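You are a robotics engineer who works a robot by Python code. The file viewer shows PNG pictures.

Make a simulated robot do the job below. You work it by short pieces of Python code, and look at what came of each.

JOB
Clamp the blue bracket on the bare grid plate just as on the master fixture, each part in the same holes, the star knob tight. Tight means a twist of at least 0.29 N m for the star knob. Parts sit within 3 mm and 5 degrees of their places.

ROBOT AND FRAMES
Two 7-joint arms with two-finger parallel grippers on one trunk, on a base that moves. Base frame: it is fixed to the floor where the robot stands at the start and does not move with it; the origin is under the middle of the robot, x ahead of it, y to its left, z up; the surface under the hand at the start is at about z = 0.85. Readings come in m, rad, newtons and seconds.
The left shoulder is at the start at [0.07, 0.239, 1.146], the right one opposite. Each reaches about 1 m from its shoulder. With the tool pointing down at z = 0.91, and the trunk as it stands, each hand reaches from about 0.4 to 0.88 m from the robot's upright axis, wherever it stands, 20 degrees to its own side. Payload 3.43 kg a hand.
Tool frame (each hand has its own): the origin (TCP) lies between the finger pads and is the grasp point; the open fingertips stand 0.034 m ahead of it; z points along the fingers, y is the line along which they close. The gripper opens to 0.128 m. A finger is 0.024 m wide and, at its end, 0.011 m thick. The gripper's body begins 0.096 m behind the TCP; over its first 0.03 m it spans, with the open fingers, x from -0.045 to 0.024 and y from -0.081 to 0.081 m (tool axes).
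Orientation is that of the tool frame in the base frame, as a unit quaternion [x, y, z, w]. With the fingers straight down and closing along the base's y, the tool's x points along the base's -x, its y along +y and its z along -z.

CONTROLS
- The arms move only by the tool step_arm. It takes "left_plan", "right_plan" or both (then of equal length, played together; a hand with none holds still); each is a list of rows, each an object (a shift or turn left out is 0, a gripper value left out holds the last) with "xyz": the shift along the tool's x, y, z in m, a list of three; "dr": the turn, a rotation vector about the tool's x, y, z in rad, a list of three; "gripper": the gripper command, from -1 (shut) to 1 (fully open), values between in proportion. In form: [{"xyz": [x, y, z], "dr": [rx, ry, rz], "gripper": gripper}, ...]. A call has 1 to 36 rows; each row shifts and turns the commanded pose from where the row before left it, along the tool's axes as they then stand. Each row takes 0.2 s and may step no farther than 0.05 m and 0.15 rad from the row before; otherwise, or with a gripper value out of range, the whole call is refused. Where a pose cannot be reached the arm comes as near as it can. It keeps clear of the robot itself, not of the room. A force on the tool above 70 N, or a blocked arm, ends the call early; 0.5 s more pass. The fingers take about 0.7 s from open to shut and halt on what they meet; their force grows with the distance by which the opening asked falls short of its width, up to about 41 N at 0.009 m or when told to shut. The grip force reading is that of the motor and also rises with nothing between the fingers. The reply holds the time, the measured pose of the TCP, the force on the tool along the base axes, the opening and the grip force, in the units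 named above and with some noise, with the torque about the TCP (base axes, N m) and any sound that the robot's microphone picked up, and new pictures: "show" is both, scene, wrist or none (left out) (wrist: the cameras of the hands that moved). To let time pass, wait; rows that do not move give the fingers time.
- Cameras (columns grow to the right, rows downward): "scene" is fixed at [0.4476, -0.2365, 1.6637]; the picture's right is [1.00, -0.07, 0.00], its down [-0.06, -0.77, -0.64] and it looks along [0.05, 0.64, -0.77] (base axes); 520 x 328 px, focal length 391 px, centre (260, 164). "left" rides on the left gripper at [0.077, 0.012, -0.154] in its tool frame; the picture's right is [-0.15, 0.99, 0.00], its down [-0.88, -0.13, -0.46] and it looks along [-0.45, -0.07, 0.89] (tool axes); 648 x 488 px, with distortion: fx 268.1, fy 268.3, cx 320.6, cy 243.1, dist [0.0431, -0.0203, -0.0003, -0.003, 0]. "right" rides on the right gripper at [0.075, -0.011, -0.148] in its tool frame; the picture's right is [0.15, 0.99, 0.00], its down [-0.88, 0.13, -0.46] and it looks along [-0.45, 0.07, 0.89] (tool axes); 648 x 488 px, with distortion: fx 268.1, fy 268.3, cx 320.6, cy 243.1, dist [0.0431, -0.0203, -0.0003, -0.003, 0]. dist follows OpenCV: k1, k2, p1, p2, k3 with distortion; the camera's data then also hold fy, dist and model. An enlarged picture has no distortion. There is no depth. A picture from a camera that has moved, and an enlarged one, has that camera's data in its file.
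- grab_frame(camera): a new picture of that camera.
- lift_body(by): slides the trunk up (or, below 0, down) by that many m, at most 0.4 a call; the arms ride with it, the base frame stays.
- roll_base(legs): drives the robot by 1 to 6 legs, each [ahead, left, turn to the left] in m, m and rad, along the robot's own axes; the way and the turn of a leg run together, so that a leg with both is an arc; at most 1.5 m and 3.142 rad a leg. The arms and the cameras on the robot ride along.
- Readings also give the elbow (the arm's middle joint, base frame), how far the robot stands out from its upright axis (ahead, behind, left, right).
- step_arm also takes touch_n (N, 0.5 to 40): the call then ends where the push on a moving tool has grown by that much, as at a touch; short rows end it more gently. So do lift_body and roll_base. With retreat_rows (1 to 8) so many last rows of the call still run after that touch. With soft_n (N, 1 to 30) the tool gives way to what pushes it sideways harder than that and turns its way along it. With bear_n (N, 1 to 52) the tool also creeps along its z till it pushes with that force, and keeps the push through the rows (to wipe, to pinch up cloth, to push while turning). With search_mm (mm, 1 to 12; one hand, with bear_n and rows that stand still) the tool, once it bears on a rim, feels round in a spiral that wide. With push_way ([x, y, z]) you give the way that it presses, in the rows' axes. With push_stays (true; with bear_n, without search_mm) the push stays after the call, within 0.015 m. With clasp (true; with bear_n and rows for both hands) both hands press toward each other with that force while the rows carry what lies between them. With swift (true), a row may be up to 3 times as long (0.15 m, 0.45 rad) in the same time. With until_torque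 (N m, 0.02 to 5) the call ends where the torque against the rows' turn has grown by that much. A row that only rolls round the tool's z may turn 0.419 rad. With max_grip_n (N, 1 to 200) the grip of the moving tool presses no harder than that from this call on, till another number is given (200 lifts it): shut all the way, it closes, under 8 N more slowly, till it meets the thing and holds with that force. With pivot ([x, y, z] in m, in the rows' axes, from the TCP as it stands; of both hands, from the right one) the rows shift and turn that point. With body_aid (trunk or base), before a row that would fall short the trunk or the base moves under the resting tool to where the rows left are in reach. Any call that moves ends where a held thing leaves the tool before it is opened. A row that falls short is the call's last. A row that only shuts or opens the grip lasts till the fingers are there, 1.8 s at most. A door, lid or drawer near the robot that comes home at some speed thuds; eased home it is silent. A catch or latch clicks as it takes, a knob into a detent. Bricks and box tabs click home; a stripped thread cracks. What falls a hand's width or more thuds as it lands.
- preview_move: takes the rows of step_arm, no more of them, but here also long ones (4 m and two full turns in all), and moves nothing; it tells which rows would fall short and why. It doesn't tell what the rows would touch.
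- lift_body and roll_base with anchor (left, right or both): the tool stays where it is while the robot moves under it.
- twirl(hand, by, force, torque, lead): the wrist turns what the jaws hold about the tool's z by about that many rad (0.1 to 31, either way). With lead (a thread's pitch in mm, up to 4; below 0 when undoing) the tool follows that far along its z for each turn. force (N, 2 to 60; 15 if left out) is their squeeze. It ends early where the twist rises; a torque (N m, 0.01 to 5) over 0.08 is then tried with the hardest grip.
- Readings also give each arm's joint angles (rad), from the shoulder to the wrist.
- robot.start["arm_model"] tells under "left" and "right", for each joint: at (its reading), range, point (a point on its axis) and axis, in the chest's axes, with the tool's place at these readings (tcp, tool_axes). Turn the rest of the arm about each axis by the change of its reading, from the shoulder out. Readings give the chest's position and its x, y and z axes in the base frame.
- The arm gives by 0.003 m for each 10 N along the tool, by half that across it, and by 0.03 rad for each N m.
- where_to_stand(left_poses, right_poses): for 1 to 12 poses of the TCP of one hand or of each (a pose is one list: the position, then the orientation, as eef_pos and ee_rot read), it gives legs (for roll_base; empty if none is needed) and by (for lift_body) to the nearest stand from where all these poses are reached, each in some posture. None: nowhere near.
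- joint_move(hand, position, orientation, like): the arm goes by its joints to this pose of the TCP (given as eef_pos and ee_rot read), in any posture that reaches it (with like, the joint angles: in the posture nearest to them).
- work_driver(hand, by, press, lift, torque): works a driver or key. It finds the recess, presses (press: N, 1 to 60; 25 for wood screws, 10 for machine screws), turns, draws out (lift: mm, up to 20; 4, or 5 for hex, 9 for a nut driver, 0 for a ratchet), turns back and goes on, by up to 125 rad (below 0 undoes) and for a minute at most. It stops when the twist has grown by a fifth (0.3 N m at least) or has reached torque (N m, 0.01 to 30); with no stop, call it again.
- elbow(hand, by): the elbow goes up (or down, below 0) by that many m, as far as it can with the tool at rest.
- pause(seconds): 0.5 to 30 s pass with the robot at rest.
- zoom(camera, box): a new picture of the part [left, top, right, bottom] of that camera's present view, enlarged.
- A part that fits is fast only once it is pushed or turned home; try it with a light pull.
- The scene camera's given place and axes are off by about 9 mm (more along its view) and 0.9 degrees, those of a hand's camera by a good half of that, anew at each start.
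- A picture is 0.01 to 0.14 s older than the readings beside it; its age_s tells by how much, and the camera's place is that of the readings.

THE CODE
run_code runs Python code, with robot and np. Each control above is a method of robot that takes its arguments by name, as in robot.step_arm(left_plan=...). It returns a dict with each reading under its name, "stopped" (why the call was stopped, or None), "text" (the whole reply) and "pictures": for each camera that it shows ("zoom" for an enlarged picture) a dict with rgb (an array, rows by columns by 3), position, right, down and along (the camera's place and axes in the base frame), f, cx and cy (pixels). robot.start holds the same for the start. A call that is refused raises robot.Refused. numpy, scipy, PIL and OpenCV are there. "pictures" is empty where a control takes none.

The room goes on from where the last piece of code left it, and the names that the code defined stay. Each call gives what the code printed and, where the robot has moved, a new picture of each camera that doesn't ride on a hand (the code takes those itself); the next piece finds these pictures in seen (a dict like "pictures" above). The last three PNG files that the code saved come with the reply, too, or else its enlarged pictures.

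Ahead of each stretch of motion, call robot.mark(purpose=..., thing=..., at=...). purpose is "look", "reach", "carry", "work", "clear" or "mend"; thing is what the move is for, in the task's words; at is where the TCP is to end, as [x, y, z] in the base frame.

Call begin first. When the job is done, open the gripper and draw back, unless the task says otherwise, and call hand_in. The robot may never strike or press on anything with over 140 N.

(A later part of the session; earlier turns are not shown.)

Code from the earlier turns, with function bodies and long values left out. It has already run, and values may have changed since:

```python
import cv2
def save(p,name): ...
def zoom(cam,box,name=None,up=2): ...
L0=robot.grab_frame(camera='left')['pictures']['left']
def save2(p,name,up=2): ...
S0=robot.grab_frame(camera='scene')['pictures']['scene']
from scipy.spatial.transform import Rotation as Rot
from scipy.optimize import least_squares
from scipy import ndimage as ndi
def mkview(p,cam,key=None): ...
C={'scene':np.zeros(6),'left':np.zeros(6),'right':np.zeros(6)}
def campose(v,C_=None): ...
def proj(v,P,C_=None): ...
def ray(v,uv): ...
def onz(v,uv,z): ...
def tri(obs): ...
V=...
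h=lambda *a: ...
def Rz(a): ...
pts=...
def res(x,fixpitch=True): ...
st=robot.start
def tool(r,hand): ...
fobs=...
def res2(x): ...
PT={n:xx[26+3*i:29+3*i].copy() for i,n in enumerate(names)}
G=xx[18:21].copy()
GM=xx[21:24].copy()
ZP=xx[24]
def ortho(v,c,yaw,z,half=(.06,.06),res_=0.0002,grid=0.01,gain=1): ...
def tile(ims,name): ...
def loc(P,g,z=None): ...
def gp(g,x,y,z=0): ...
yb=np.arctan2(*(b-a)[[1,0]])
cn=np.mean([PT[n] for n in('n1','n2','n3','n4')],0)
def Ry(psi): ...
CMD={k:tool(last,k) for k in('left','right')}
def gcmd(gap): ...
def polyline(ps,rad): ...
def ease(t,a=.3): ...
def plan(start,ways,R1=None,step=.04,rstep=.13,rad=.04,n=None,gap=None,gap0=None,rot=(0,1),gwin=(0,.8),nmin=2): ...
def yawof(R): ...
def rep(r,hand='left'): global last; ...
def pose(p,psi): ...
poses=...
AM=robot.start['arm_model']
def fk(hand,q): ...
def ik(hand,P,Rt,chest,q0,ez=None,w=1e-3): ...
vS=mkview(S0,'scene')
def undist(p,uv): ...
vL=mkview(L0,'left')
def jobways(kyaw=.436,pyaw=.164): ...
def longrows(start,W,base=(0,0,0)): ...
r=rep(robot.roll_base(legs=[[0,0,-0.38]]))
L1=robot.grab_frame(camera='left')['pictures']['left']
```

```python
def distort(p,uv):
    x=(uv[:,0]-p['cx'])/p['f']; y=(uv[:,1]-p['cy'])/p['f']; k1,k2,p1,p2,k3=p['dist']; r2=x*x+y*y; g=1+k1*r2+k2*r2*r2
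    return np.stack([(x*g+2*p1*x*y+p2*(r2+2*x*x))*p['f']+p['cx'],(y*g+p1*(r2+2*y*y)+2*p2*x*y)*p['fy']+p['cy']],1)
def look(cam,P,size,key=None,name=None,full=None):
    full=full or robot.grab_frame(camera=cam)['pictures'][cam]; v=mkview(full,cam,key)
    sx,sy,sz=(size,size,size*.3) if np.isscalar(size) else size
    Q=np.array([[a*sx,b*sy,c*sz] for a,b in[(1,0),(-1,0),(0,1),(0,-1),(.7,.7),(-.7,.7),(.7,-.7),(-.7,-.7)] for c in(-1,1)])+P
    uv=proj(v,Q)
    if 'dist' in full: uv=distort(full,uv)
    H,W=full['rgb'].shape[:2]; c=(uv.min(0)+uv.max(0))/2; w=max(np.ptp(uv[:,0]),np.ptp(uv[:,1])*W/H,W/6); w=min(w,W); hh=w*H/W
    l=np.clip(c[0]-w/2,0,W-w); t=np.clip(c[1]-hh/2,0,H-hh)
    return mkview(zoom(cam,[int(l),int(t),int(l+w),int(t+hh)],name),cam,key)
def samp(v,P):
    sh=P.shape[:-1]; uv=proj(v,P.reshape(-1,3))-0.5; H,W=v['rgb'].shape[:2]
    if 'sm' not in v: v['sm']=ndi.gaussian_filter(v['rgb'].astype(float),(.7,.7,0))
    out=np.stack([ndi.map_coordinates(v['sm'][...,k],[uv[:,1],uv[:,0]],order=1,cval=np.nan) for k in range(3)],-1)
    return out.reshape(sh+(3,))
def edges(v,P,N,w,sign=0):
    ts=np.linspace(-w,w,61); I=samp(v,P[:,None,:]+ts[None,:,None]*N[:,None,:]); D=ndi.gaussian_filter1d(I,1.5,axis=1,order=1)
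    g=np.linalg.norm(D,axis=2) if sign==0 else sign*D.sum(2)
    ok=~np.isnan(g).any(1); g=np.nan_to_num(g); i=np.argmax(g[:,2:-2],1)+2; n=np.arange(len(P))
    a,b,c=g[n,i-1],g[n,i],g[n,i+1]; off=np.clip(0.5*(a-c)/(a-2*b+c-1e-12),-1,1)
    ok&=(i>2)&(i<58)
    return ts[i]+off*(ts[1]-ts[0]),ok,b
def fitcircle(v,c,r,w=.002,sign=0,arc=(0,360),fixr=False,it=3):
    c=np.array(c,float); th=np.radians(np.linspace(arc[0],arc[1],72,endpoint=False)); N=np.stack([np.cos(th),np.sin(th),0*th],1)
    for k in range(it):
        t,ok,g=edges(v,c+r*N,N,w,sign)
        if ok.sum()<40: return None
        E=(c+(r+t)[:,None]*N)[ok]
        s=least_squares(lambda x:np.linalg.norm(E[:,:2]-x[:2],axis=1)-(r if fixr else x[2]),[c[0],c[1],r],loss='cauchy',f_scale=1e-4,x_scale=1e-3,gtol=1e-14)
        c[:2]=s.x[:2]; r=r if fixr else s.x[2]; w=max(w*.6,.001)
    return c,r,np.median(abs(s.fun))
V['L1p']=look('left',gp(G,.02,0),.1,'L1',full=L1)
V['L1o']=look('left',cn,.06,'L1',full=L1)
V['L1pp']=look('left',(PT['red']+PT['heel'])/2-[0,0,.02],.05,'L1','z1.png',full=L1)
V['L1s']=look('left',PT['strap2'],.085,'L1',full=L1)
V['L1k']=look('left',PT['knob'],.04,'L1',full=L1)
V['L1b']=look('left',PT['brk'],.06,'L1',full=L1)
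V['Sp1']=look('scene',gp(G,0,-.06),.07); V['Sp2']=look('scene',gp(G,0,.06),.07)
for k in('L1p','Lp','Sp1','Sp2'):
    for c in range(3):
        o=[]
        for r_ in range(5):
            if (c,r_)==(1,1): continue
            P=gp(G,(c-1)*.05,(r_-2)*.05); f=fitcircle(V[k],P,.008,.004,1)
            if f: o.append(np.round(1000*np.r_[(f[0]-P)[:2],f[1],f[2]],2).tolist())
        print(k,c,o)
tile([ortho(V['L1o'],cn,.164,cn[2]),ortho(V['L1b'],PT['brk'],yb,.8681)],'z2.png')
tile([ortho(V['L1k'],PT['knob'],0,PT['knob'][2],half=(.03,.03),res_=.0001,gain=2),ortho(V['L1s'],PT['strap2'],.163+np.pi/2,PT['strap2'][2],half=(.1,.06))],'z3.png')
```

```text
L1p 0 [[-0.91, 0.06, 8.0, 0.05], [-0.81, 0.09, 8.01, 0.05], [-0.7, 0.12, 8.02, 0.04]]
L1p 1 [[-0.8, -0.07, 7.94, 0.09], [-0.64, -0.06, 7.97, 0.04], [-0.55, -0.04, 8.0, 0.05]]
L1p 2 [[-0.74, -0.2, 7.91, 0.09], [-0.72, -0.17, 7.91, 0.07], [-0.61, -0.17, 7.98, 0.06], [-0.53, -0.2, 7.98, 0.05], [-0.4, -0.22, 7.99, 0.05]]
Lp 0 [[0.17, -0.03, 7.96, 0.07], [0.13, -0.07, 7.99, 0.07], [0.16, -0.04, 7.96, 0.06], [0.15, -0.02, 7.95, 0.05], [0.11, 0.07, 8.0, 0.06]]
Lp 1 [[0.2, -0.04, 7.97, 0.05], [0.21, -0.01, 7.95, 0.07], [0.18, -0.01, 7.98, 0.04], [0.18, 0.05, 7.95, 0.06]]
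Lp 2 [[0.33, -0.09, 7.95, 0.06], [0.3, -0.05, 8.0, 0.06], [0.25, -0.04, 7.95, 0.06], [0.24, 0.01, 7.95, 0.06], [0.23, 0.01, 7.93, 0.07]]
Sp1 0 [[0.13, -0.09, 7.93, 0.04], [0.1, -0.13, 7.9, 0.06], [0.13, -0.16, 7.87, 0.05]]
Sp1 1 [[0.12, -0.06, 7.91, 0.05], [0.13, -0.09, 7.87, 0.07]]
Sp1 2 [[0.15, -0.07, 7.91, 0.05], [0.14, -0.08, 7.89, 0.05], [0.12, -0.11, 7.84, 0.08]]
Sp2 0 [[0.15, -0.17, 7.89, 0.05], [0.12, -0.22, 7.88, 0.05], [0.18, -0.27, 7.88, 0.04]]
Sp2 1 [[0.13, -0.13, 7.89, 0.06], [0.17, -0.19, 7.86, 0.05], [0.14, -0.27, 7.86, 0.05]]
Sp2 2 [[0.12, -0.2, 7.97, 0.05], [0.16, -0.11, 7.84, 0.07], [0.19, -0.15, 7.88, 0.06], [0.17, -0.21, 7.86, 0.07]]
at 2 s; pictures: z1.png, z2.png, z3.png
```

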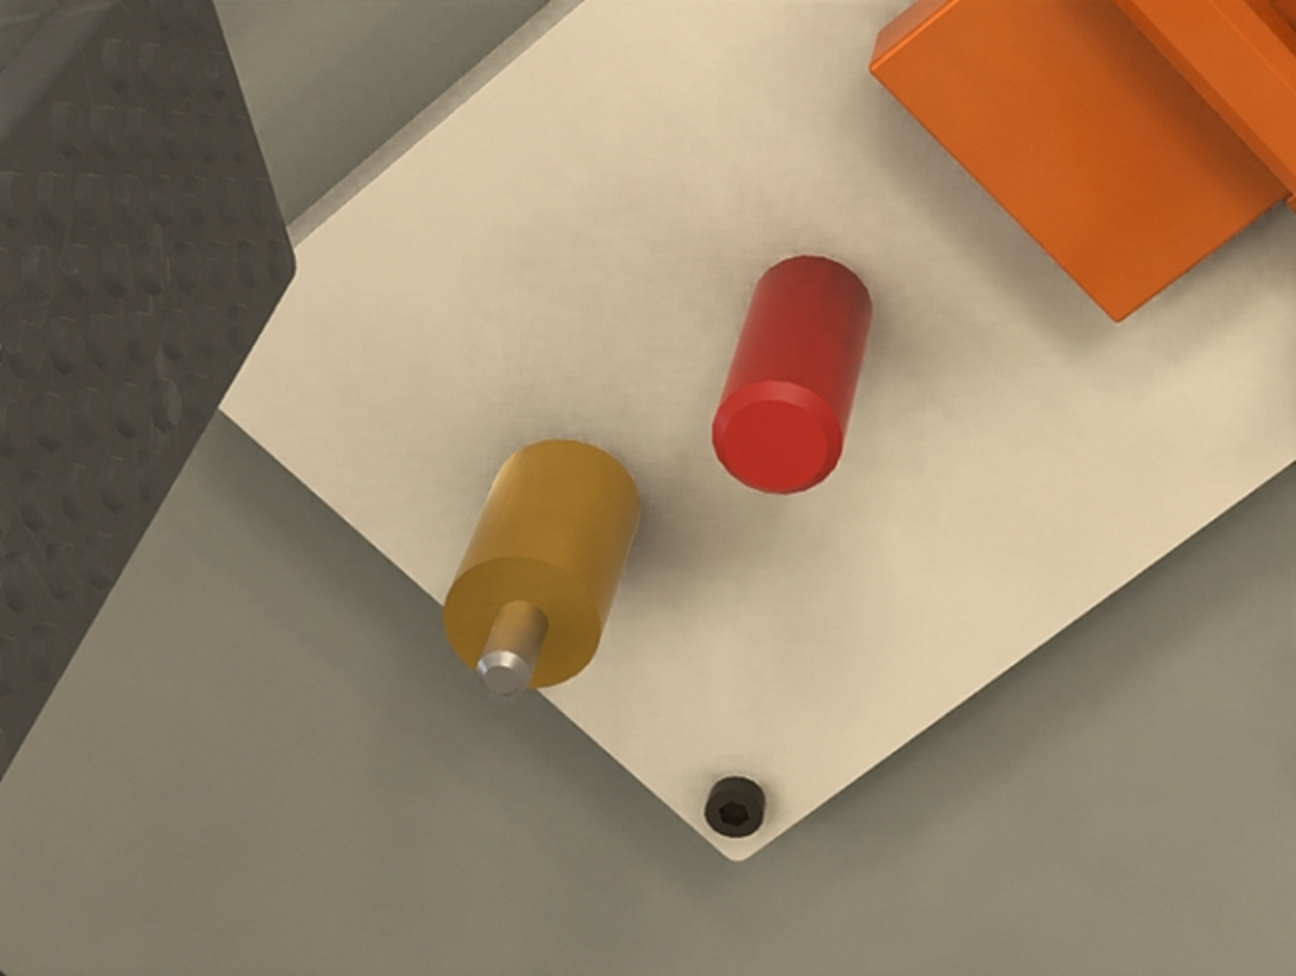

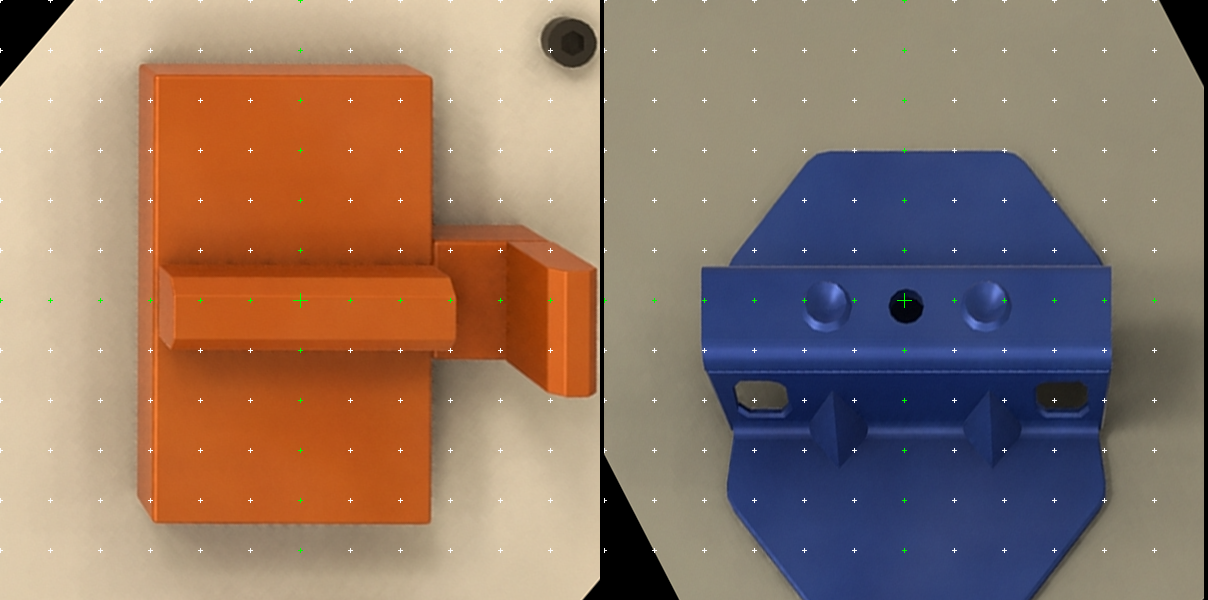

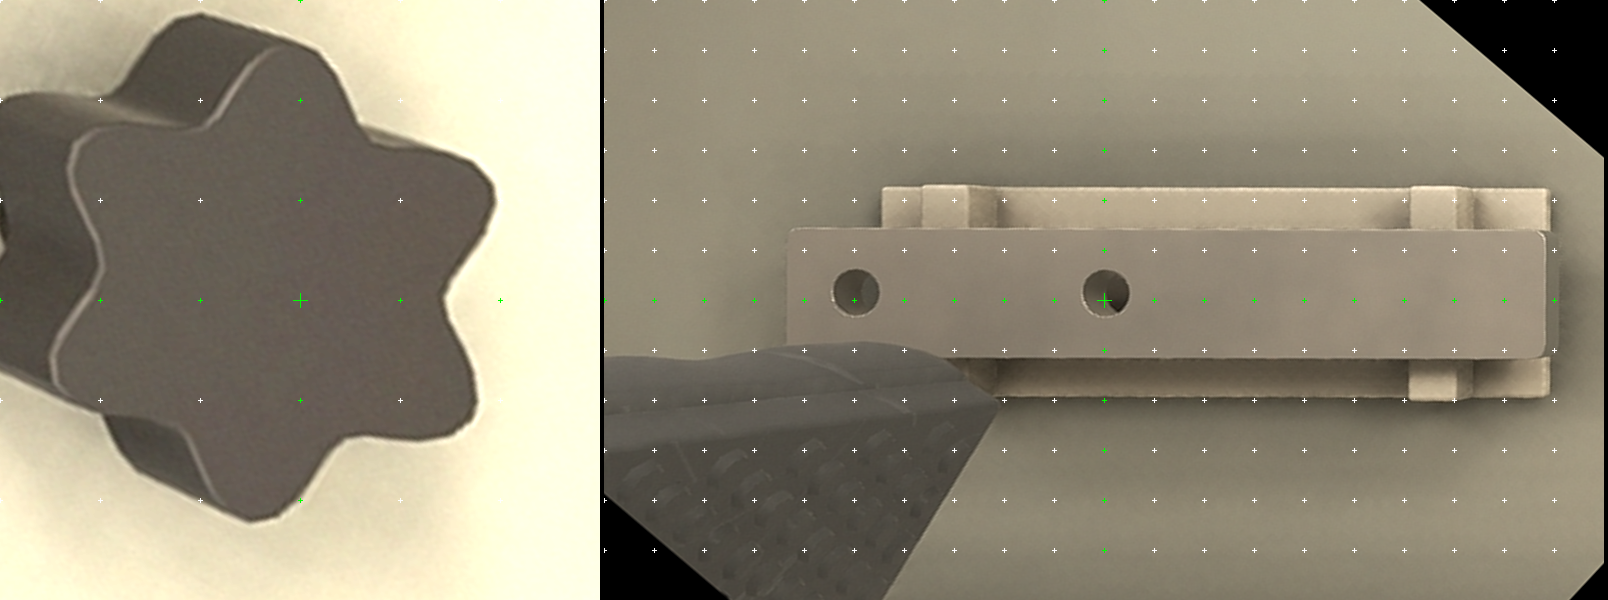

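```python
def segs(lst,d=.002):
    P=[];N=[]
    for a,b in lst:
        a=np.array(a,float)/1000;b=np.array(b,float)/1000; L=np.linalg.norm(b-a); t=(b-a)/L
        for u in np.linspace(0,1,max(3,int(L/d))): P.append(np.r_[a+u*(b-a),0]); N.append([t[1],-t[0],0])
    return np.array(P),np.array(N)
def fitshape(v,c,yaw,shape,w=.002,sign=0,scale=True,it=3):
    P0,N0=shape; x=np.array([c[0],c[1],yaw,1.]); z=c[2]
    W=lambda x:(x[3]*P0)@Rz(x[2]).T+[x[0],x[1],z]
    for k in range(it):
        N=N0@Rz(x[2]).T; P=W(x); t,ok,g=edges(v,P,N,w,sign); E=P+t[:,None]*N
        s=least_squares(lambda x:np.r_[((W(x)-E)*N).sum(1)[ok],np.full(30,(x[3]-1)*(1e-5 if scale else 1))],x,loss='cauchy',f_scale=1.5e-4,x_scale=[1e-3,1e-3,.03,.03],gtol=1e-14); x=s.x; w=max(w*.6,.001)
    return np.array([x[0],x[1],z]),x[2],x[3],np.median(abs(s.fun[:-30]))
SH_nest=segs([((-25,-45),(25,-45)),((28,-42),(28,-24)),((28,24),(28,42)),((25,45),(-25,45)),((-28,42),(-28,15)),((-28,-15),(-28,-42))])
th=np.linspace(0,2*np.pi,180,endpoint=False)
# knob outline learned from the scene view
def knobshape(co):
    rr=sum(co[k]*np.cos(6*k*th) for k in range(len(co))); P=np.stack([rr*np.cos(th),rr*np.sin(th),0*th],1); T=np.roll(P,-1,0)-np.roll(P,1,0); N=np.stack([T[:,1],-T[:,0],0*th],1); return P,N/np.linalg.norm(N,axis=1)[:,None]
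SH_knob=knobshape([.0206,.0033,.0001])
for k,dc in(('Sk',(0,0)),('Rk',(0,0)),('L1k',(-.0027,.0018))): print(k,fitshape(V[k],PT['knob']+[dc[0],dc[1],0],np.radians(25),SH_knob,.0015))
OBS=[]  # (view,name,uv,sigma_px)
def addobs(k,name,P,sig): 
    v=V[k]; OBS.append((k,name,proj(v,P)[0],sig*v['f']/((np.array(P)-v['pos'])@v['R'][:,2])))
def addholes(k,pl=0,skip=(),w=.003):
    n=0
    for c in range(3):
        for r_ in range(5):
            if (c,r_)==(1,1) or (c,r_) in skip: continue
            P=gp((G,GM)[pl],(c-1)*.05,(r_-2)*.05); uv=proj(V[k],P)[0]; H,W=V[k]['rgb'].shape[:2]
            if not(10<uv[0]<W-10 and 10<uv[1]<H-10): continue
            f=fitcircle(V[k],P,.008,w,1)
            if f and f[2]<1.3e-4 and abs(f[1]-.00795)<.00025: addobs(k,(pl,c,r_),f[0],7e-5); n+=1
    return n
for k in('L1p','Lp','Sp1','Sp2','Rp'): print(k,addholes(k,skip=[(1,2)] if k=='Rp' else ()))
for k in('Lm','Sm','Lf2'): print(k,addholes(k,1,skip=[(1,4),(0,4)] if k=='Sm' else ()))
for k in('Ss','Rs','Ls','L1s'):
    for n in('strap1','strap2'):
        f=fitcircle(V[k],PT[n]+([-.0014,0,0] if k=='L1s' else 0),.0046,.0015,1); print(k,n,f); addobs(k,n,f[0],1e-4)
for k in('Sb','Rb','L1b'):
    f=fitcircle(V[k],PT['brk']+([-.0008,-.0008,0] if k=='L1b' else 0),.0034,.0015,1); print(k,f); addobs(k,'brk',f[0],1.5e-4)
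for k,dc in(('Sk',(0,0)),('Rk',(0,0)),('L1k',(-.0027,.0018))): addobs(k,'knob',fitshape(V[k],PT['knob']+[dc[0],dc[1],0],np.radians(25),SH_knob,.0015)[0],2e-4)
PT['nest']=cn.copy()
for k in('So','Rt','L1o'):
    f=fitshape(V[k],cn+([-.0014,0,0] if k=='L1o' else 0),.164,SH_nest,.001); print(k,f); addobs(k,'nest',f[0],2e-4)
for n in('red','heel','stud','trayscrew'):
    for k,uv in pts[n]: OBS.append((k,n,np.array(uv),.7))
OBS+=[('L1pp','red',h(775.5,443),.7),('L1pp','heel',h(500.5,680),.7)]
FREE=['strap1','strap2','brk','knob','nest','red','heel','stud','trayscrew']
TCS=[]
def noteTC(r,pic):
    p,R=tool(r,'left'); v=mkview(pic,'left'); TCS.append(np.r_[R.T@(v['pos']-p),Rot.from_matrix(R.T@v['R']).as_rotvec()])
noteTC(robot.start,L0); noteTC(r,L1)
def toolfromcam(v):
    m=np.mean(TCS,0); R=v['R']@Rot.from_rotvec(m[3:]).as_matrix().T; return v['pos']-R@m[:3],R
def BA(verbose=True,sp=.0002,sr=.0004):
    global G,GM,ZP
    keys=sorted({V[k]['key'] for k,_,_,_ in OBS if V[k]['cam']=='left'}); cams=['scene','left','right']+keys; nc=6*len(cams)
    x0=np.r_[np.concatenate([C.get(c,np.zeros(6)) for c in cams]),G,GM,ZP,.034,.0117,np.concatenate([PT[n] for n in FREE])]
    byv={}
    for o in OBS: byv.setdefault(o[0],[]).append(o)
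    def f(x):
        C_={c:x[6*i:6*i+6] for i,c in enumerate(cams)}; y=x[nc:]
        out=[C_['scene']/[.005,.005,.012,.009,.009,.009],C_['left']/[.003,.003,.012,.007,.007,.007],C_['right']/[.003,.003,.012,.007,.007,.007]]+[C_[k]/([sp]*3+[sr]*3) for k in keys]
        Rg=[Rz(y[2]),Rz(y[5])]
        def P(n):
            if isinstance(n,tuple): return np.array([y[3*n[0]],y[3*n[0]+1],y[6]])+Rg[n[0]]@[(n[1]-1)*.05,(n[2]-2)*.05,0]
            i=FREE.index(n); return y[9+3*i:12+3*i]
        for k,os_ in byv.items(): out.append(((proj(V[k],np.array([P(o[1]) for o in os_]),C_)-[o[2] for o in os_])/np.array([o[3] for o in os_])[:,None]).ravel())
        C2={c:C_[c] for c in cams[:3]}
        for k,hand,xy,uv in fobs:
            p,R=tool(st,hand) if hand=='right' else toolfromcam(V[k])
            out.append((proj(V[k],p+R@np.array([np.sign(xy[0])*y[8],xy[1],y[7]]),C2)[0]-uv)/(4 if hand=='left' else 8))
        out.append([(y[7]-.034)/.0007]); out.append((P('stud')-P((0,1,1)))[:2]/1e-4)
        return np.concatenate(out)
    s=least_squares(f,x0,x_scale=.01,loss='soft_l1',f_scale=2); x=s.x
    for i,c in enumerate(cams): C[c]=x[6*i:6*i+6].copy()
    y=x[nc:]; G=y[:3].copy(); GM=y[3:6].copy(); ZP=y[6]
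    for i,n in enumerate(FREE): PT[n]=y[9+3*i:12+3*i].copy()
    if verbose:
        print('cost',round(s.cost,1),len(s.fun)); 
        for c in cams: print(c,np.round(1000*C[c],2))
        print('G',G,'ZP %.4f'%ZP,'tip',y[7:9],'sd',np.sqrt(np.diag(np.linalg.inv(s.jac.T@s.jac)))[nc:nc+7]); print({n:np.round(PT[n],4).tolist() for n in FREE})
BA()
```

```text
Sk (array([0.7821, 0.2068, 0.8791]), np.float64(0.43475576454479203), np.float64(1.010392100926926), np.float64(8.658477536211998e-05))
Rk (array([0.7823, 0.207 , 0.8791]), np.float64(0.4328418072013584), np.float64(1.0059454619511126), np.float64(9.168995987476273e-05))
L1k (array([0.7794, 0.2088, 0.8791]), np.float64(0.4342754205929595), np.float64(1.0077126631672642), np.float64(7.652629689984765e-05))
L1p 11
Lp 14
Sp1 8
Sp2 9
Rp 4
Lm 5
Sm 6
Lf2 2
Ss strap1 (array([0.528 , 0.067 , 0.8735]), np.float64(0.0045482609014553255), np.float64(5.233699574223264e-05))
Ss strap2 (array([0.5199, 0.1163, 0.8735]), np.float64(0.004536210669673781), np.float64(6.51362880825469e-05))
Rs strap1 (array([0.528 , 0.0673, 0.8735]), np.float64(0.0046166416396418285), np.float64(4.132561520106461e-05))
Rs strap2 (array([0.52  , 0.1166, 0.8735]), np.float64(0.00464657064624989), np.float64(3.163470207488261e-05))
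Ls strap1 (array([0.528 , 0.0673, 0.8735]), np.float64(0.004601561372100881), np.float64(4.32462100734385e-05))
Ls strap2 (array([0.5199, 0.1167, 0.8735]), np.float64(0.004612882537006419), np.float64(3.6118988752954426e-05))
L1s strap1 (array([0.5263, 0.0673, 0.8735]), np.float64(0.004606459572769687), np.float64(4.201326597262937e-05))
L1s strap2 (array([0.5183, 0.1166, 0.8735]), np.float64(0.004617614861685843), np.float64(6.584685637808134e-05))
Sb (array([0.7672, 0.5563, 0.8681]), np.float64(0.0032643767951785296), np.float64(9.789747261578787e-05))
Rb (array([0.767 , 0.5563, 0.8681]), np.float64(0.003325170279540789), np.float64(4.276403352870828e-05))
L1b (array([0.7661, 0.5552, 0.8681]), np.float64(0.003433923593041196), np.float64(3.4173807442865797e-05))
So (array([0.6342, 0.2234, 0.8809]), np.float64(0.16131757430711224), np.float64(0.9921623350597023), np.float64(6.421058191390318e-05))
Rt (array([0.6341, 0.2235, 0.8809]), np.float64(0.16237692728344952), np.float64(0.9928297189312235), np.float64(0.00011186927631634415))
L1o (array([0.6327, 0.2232, 0.8809]), np.float64(0.16043056739342826), np.float64(0.9980801735951329), np.float64(4.215857828211566e-05))
cost 28.8 223
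scene [  0.93  -2.03  12.73   6.63 -15.71  -0.75]
left [-2.04  0.91 14.33 12.63 -8.3   2.92]
right [ -4.24   2.   -15.26   1.43   8.4    4.29]
L1 [ 0.03  0.14  0.06 -0.45  0.78 -0.79]
left0 [ 0.05 -0.09 -0.04  0.45 -0.65  0.77]
G [0.4744 0.4559 0.1611] ZP 0.8695 tip [0.0341 0.0116] sd [0.0004 0.0003 0.0011 0.0006 0.0003 0.0011 0.0009]
{'strap1': [0.5273, 0.0675, 0.8734], 'strap2': [0.5194, 0.1168, 0.8735], 'brk': [0.7668, 0.5559, 0.8688], 'knob': [0.7828, 0.2085, 0.8761], 'nest': [0.6336, 0.2236, 0.8811], 'red': [0.6471, 0.1398, 0.9094], 'heel': [0.6561, 0.0852, 0.9175], 'stud': [0.4824, 0.4066, 0.9219], 'trayscrew': [0.6849, 0.2824, 0.8715]}
at 2 s; pictures: none, as the robot has not moved
```

```python
def now(r=None):
    global FULL
    FULL=robot.grab_frame(camera='left')['pictures']['left']
    if r is not None: noteTC(r,FULL)
    p,R=toolfromcam(mkview(FULL,'left')); return p,R
def show(T,lab='cam-pose'): print(lab,T[0],'yaw %.4f'%yawof(T[1]),'z-axis',T[1][:2,2])
T=now(); show(T)
tgt=np.array([PT['nest'][0],PT['nest'][1],PT['nest'][2]+.034+.0025])
rows,E=plan(T,[[tgt[0],tgt[1],1.0],tgt],Ry(.1611),rad=.06,gap=.036,gap0=.128)
print(len(rows),robot.preview_move(left_plan=rows)['text'])
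robot.mark(purpose='reach',thing='orange nest',at=tgt.tolist())
r=rep(robot.step_arm(left_plan=rows)); T=now(r); show(E,'aim'); show(T); print(r['left_joint angles'],r['chest position'])
save2(FULL,'l.png')
```

```text
cam-pose [0.5405 0.2896 1.1747] yaw -0.3907 z-axis [-0.0028 -0.0005]
11 every row is in reach
t 5.3 stop None | p [0.6327 0.2242 0.9176] yaw 0.1641 z-axis [0.002  0.0002] F [-0.6, 0.0, 2.1] T [-0.06, 0.05, -0.01] gap 0.0358 gf 0.0
    ["left joints allow a turn about the tool's z of: [4.189, -2.094]"]
aim [0.6336 0.2236 0.9176] yaw 0.1611 z-axis [-0.  0.]
cam-pose [0.6325 0.2235 0.9173] yaw 0.1645 z-axis [ 0.002  -0.0002]
[-0.6, 2.236, 0.199, 2.005, 1.925, -0.923, 1.145] [0.0055, 0.0014, 1.1461]
at 5 s; pictures: scene, l.png
```

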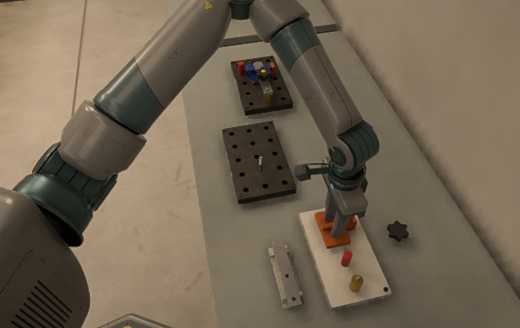

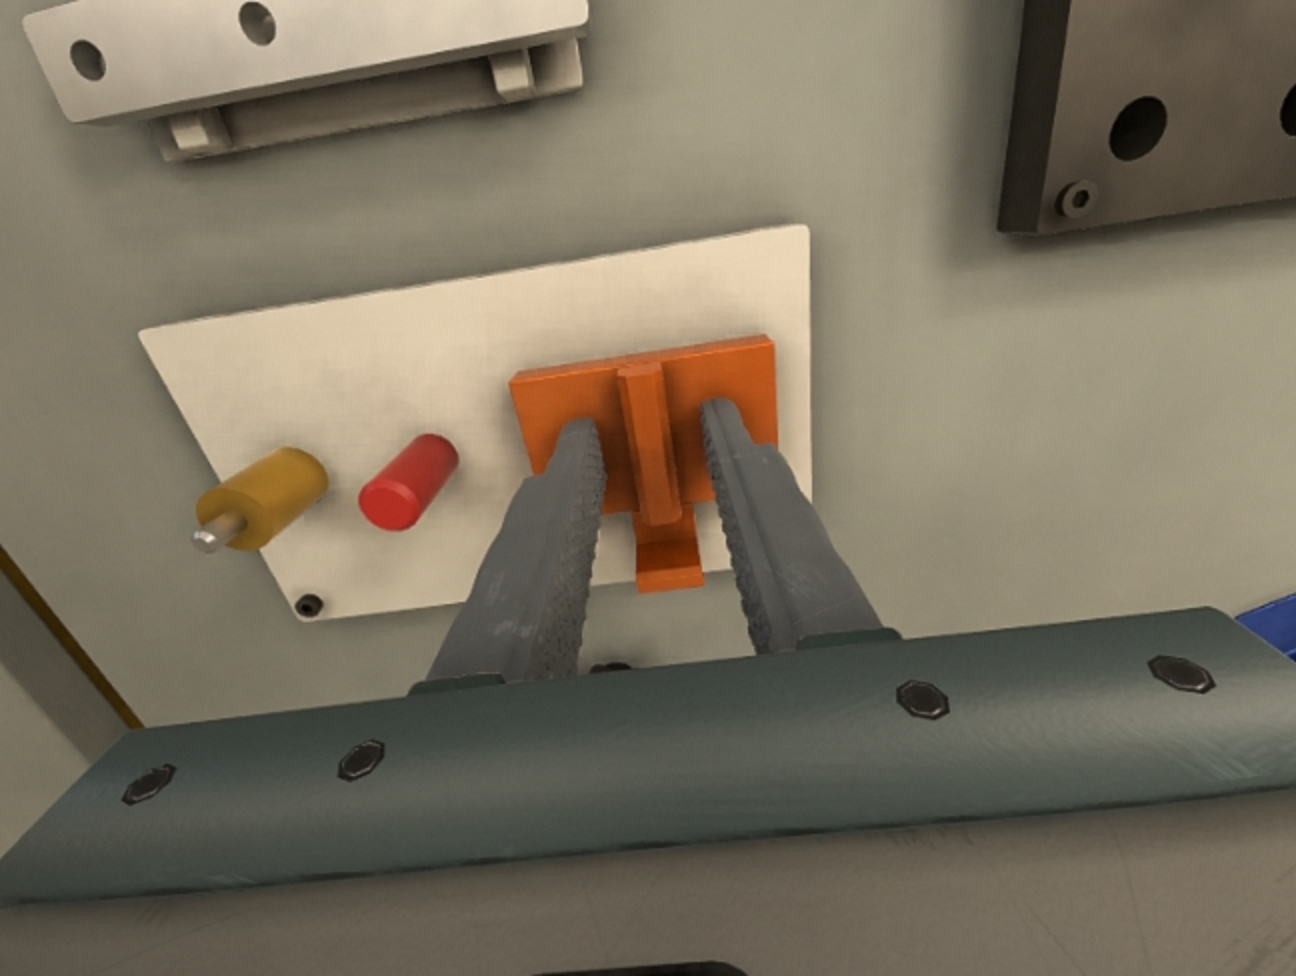

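```python
V['L2o']=look('left',PT['nest'],.05,'L2',full=FULL)
V['L2pp']=look('left',(PT['red']+PT['heel'])/2-[0,0,.015],.04,'L2','z1.png',full=FULL)
V['L2s']=look('left',(PT['strap1']+PT['strap2'])/2,.04,'L2',full=FULL)
V['L2p']=look('left',gp(G,.05,-.1),.025,'L2',full=FULL)
V['S2']=look('scene',PT['nest']+[0,0,.01],.045,name='z2.png')
SH_nestL=segs([((-25,-45),(0,-45)),((0,45),(-25,45)),((-28,42),(-28,15)),((-28,-15),(-28,-42)),((28,-22),(28,-15)),((28,13),(28,15))])
f=fitshape(V['L2o'],PT['nest'],.161,SH_nestL,.001); print(f, f[0]-PT['nest'])
for n in('strap1','strap2'):
    f=fitcircle(V['L2s'],PT[n],.0046,.002,1); print(n,f, f and f[0]-PT[n])
    if f: addobs('L2s',n,f[0],1e-4)
f=fitcircle(V['L2p'],gp(G,.05,-.1),.008,.003,1); print(f,f[0]-gp(G,.05,-.1)); addobs('L2p',(0,2,0),f[0],7e-5)
tile([ortho(V['L2o'],PT['nest'],.1611,PT['nest'][2]),ortho(V['S2'],PT['nest'],.1611,PT['nest'][2])],'z3.png')
```

```text
(array([0.6335, 0.2232, 0.8811]), np.float64(0.16248831296090255), np.float64(0.9903084753780073), np.float64(3.411230924322002e-05)) [-0.0001 -0.0005  0.    ]
strap1 (array([0.5271, 0.0675, 0.8734]), np.float64(0.00469654946695674), np.float64(3.173750765226137e-05)) [-0.0003  0.      0.    ]
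strap2 (array([0.5191, 0.1167, 0.8735]), np.float64(0.004713028454214073), np.float64(3.8531950682246536e-05)) [-0.0003 -0.0001  0.    ]
(array([0.5391, 0.3637, 0.8695]), np.float64(0.008014076677273451), np.float64(2.914335458465908e-05)) [-0.0007 -0.0015  0.    ]
at 5 s; pictures: z1.png, z2.png, z3.png
```

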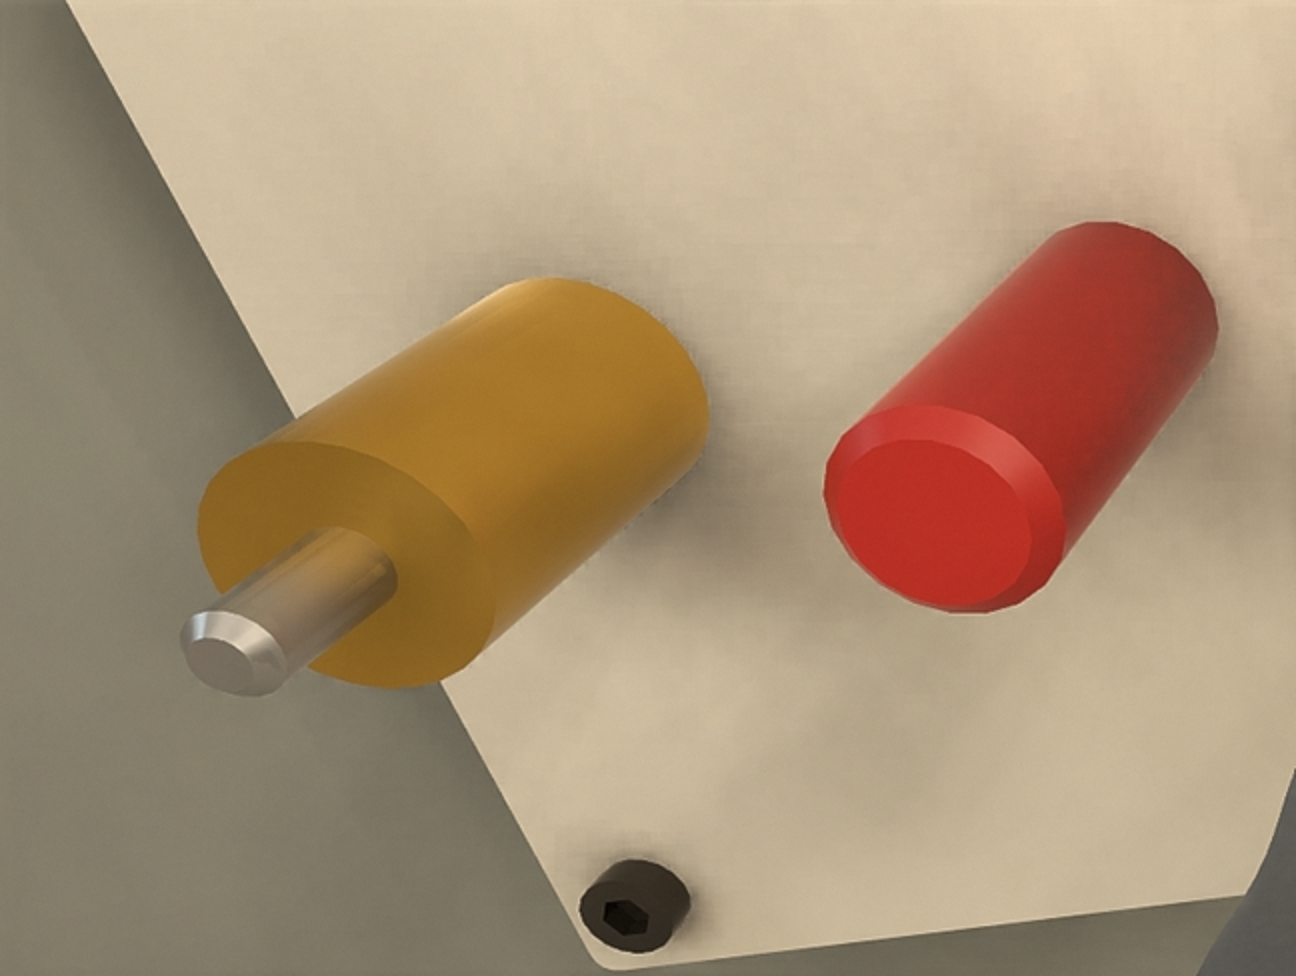

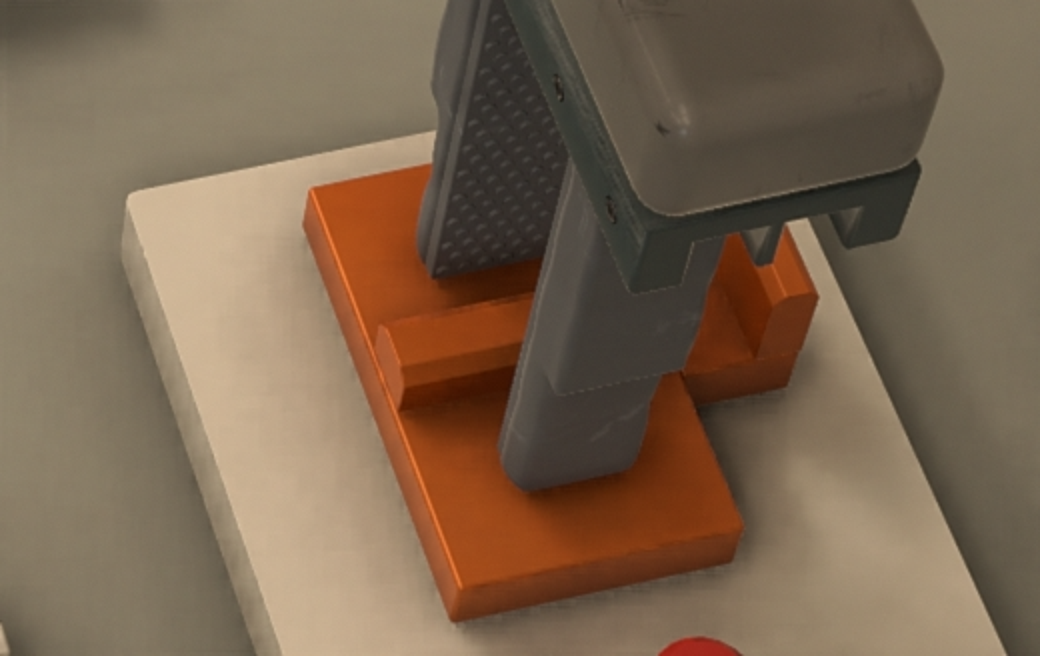

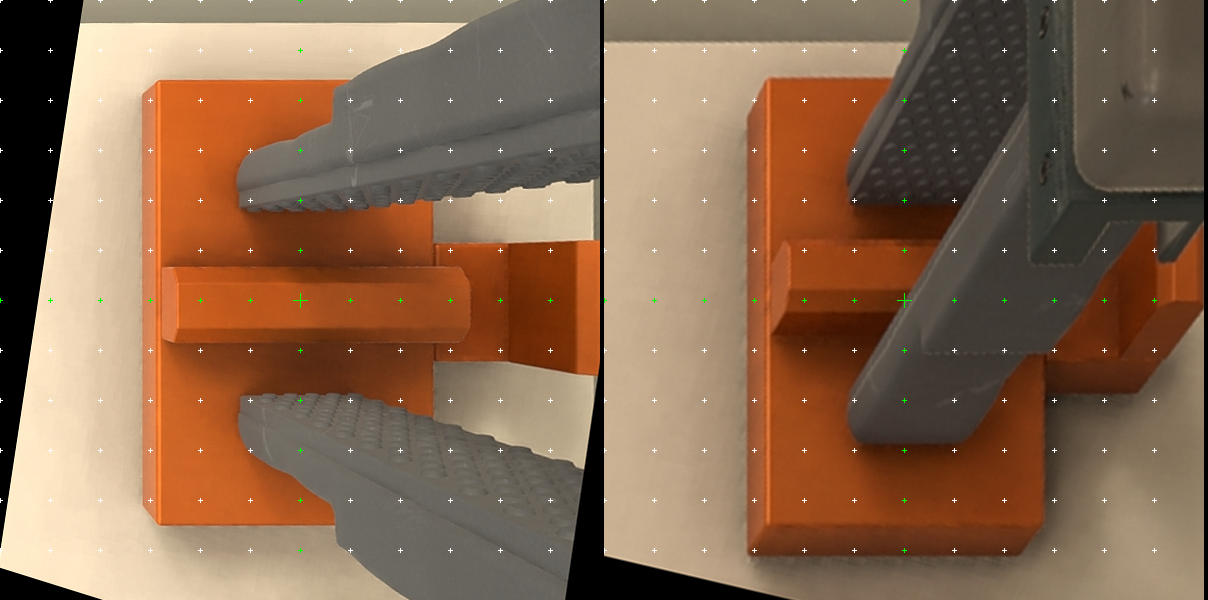

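```python
OBS+=[('L2pp','red',h(933,521),1.2),('L2pp','heel',h(221.5,665),1.2)]
addobs('L2o','nest',PT['nest']+Rz(.1611)@[-.0009,-.00045,0],3e-4)
BA(sp=.0003,sr=.0008)
robot.mark(purpose='reach',thing='orange nest',at=T[0].tolist())
r=rep(robot.step_arm(left_plan=[{'gripper':-1}])); T=now(r); show(T)
V['L3o']=look('left',PT['nest'],.055,'L3',full=FULL)
tile([ortho(V['L3o'],T[0],yawof(T[1]),PT['nest'][2])],'z3.png')
print(np.array(TCS))
```

```text
cost 29.7 241
scene [  0.7   -1.93  12.89   6.58 -15.42  -0.35]
left [-1.77  1.15 14.38 12.88 -8.45  3.89]
right [ -4.21   1.96 -15.13   1.66   8.03   4.53]
L1 [-0.14 -0.13  0.26 -0.55  0.66 -1.47]
L2 [ 0.17  0.63 -0.43 -0.3   0.13  1.03]
left0 [-0.01 -0.12  0.19  0.76 -0.88  0.21]
G [0.4745 0.456  0.1606] ZP 0.8693 tip [0.0341 0.0116] sd [0.0004 0.0003 0.0011 0.0007 0.0003 0.0011 0.0009]
{'strap1': [0.5273, 0.0675, 0.8732], 'strap2': [0.5193, 0.1169, 0.8732], 'brk': [0.767, 0.5559, 0.8684], 'knob': [0.7828, 0.2084, 0.8757], 'nest': [0.6337, 0.2236, 0.8809], 'red': [0.647, 0.1397, 0.9092], 'heel': [0.6561, 0.0852, 0.917], 'stud': [0.4825, 0.4066, 0.9217], 'trayscrew': [0.6849, 0.2824, 0.8712]}
t 5.9 stop None | p [0.6328 0.2238 0.9179] yaw 0.1641 z-axis [0. 0.] F [-1.4, 1.0, 0.1] T [-0.02, -0.07, -0.03] gap 0.0141 gf 41.3
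    ["left joints allow a turn about the tool's z of: [4.189, -2.094]"]
cam-pose [0.6327 0.2233 0.9177] yaw 0.1647 z-axis [ 0.0004 -0.0005]
[[ 0.0759  0.0117 -0.1544 -0.3493 -0.4069  1.6827]
 [ 0.076   0.0111 -0.1539 -0.3489 -0.4045  1.6837]
 [ 0.0764  0.0105 -0.1538 -0.3488 -0.406   1.6824]
 [ 0.0764  0.0105 -0.1537 -0.3489 -0.4066  1.682 ]]
at 6 s; pictures: scene, z3.png
```

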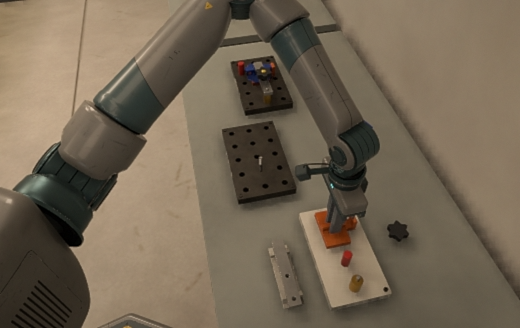

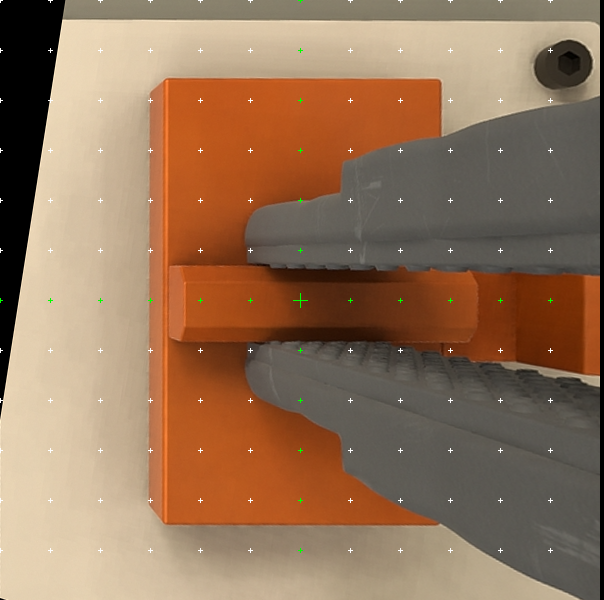

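```python
def slowup(T,ds):
    rows=[{'xyz':[float(a) for a in T[1].T@np.array([0,0,d])]} for d in ds]; return rows,(T[0]+[0,0,sum(ds)],T[1])
def plan2(start,ways,R1=None,vmax=.042,acc=.011,v0=.004,v1=.005,rad=.04,rot=None,gap=None,gap0=None,gwin=None,rmax=.14):
    # rows from a speed profile; rot and gwin are (metres from the start, metres before the end)
    p0,R0=start; R1=R0 if R1 is None else R1
    P,s=polyline([p0]+list(ways),rad); L=s[-1]; rv=Rot.from_matrix(R0.T@R1).as_rotvec()
    rot=rot or (0,0); gwin=gwin or (0,0); ang=np.linalg.norm(rv)
    if ang>1e-6: vmax=min(vmax,rmax*(L-rot[0]-rot[1])/ang)
    ss=np.linspace(0,L,2000); v=np.minimum(vmax,np.minimum(np.sqrt(v0**2*.25+2*acc*ss),np.sqrt(v1**2*.25+2*acc*(L-ss))))
    t=np.r_[0,np.cumsum(np.diff(ss)/((v[1:]+v[:-1])/2))]; n=int(np.ceil(t[-1])); S=np.interp(np.arange(1,n+1)/n*t[-1],t,ss)
    rows=[]; p,R=p0,R0
    for si in S:
        q=np.array([np.interp(si,s,P[:,k]) for k in range(3)]); Q=R0@Rot.from_rotvec(rv*np.clip((si-rot[0])/(L-rot[0]-rot[1]),0,1)).as_matrix()
        row={'xyz':[float(a) for a in R.T@(q-p)],'dr':[float(a) for a in Rot.from_matrix(R.T@Q).as_rotvec()]}
        if gap is not None:
            wg=np.clip((si-gwin[0])/(L-gwin[0]-gwin[1]),0,1)
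            if wg>0: row['gripper']=gcmd(gap if gap0 is None else gap0+(gap-gap0)*wg)
        rows.append(row); p,R=q,Q
    return rows,(p,R)
Tg=T
offn=np.array([.0007,-.0003,0])
tgt=gp(G,0,.025)-Rz(G[2])@offn; tgt[2]=T[0][2]+.002+.026
rows,E=plan2(T,[[T[0][0],T[0][1],1.025],[tgt[0],tgt[1],1.025],tgt],Ry(G[2]),rad=[.07,.045],rot=(.04,.02),acc=.007)
print(len(rows),robot.preview_move(left_plan=rows)['text'])
robot.mark(purpose='carry',thing='orange nest',at=[tgt[0],tgt[1],0.92])
r=rep(robot.step_arm(left_plan=rows)); T=now(r); show(E,'aim'); show(T); print(r['left_joint angles'],r['chest position'])
save2(FULL,'l.png')
V['S4']=look('scene',gp(G,0,.025,.015),.06,name='z2.png')
V['S4t']=look('scene',PT['nest']-[0,0,.014],.05,name='z3.png')
```

```text
17 every row is in reach
t 9.8 stop None | p [0.4699 0.481  0.9464] yaw 0.1641 z-axis [0. 0.] F [0.1, -0.2, -3.0] T [-0.03, 0.02, 0.0] gap 0.0141 gf 41.1
    ["left joints allow a turn about the tool's z of: [3.665, -3.316]"]
aim [0.4698 0.4808 0.9457] yaw 0.1606 z-axis [-0. -0.]
cam-pose [0.4698 0.4813 0.9467] yaw 0.1643 z-axis [-0.0003 -0.0004]
[0.66, 2.187, -1.047, 2.171, 1.836, -1.082, 0.607] [0.0047, 0.0016, 1.1463]
at 10 s; pictures: scene, l.png, z2.png, z3.png
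```

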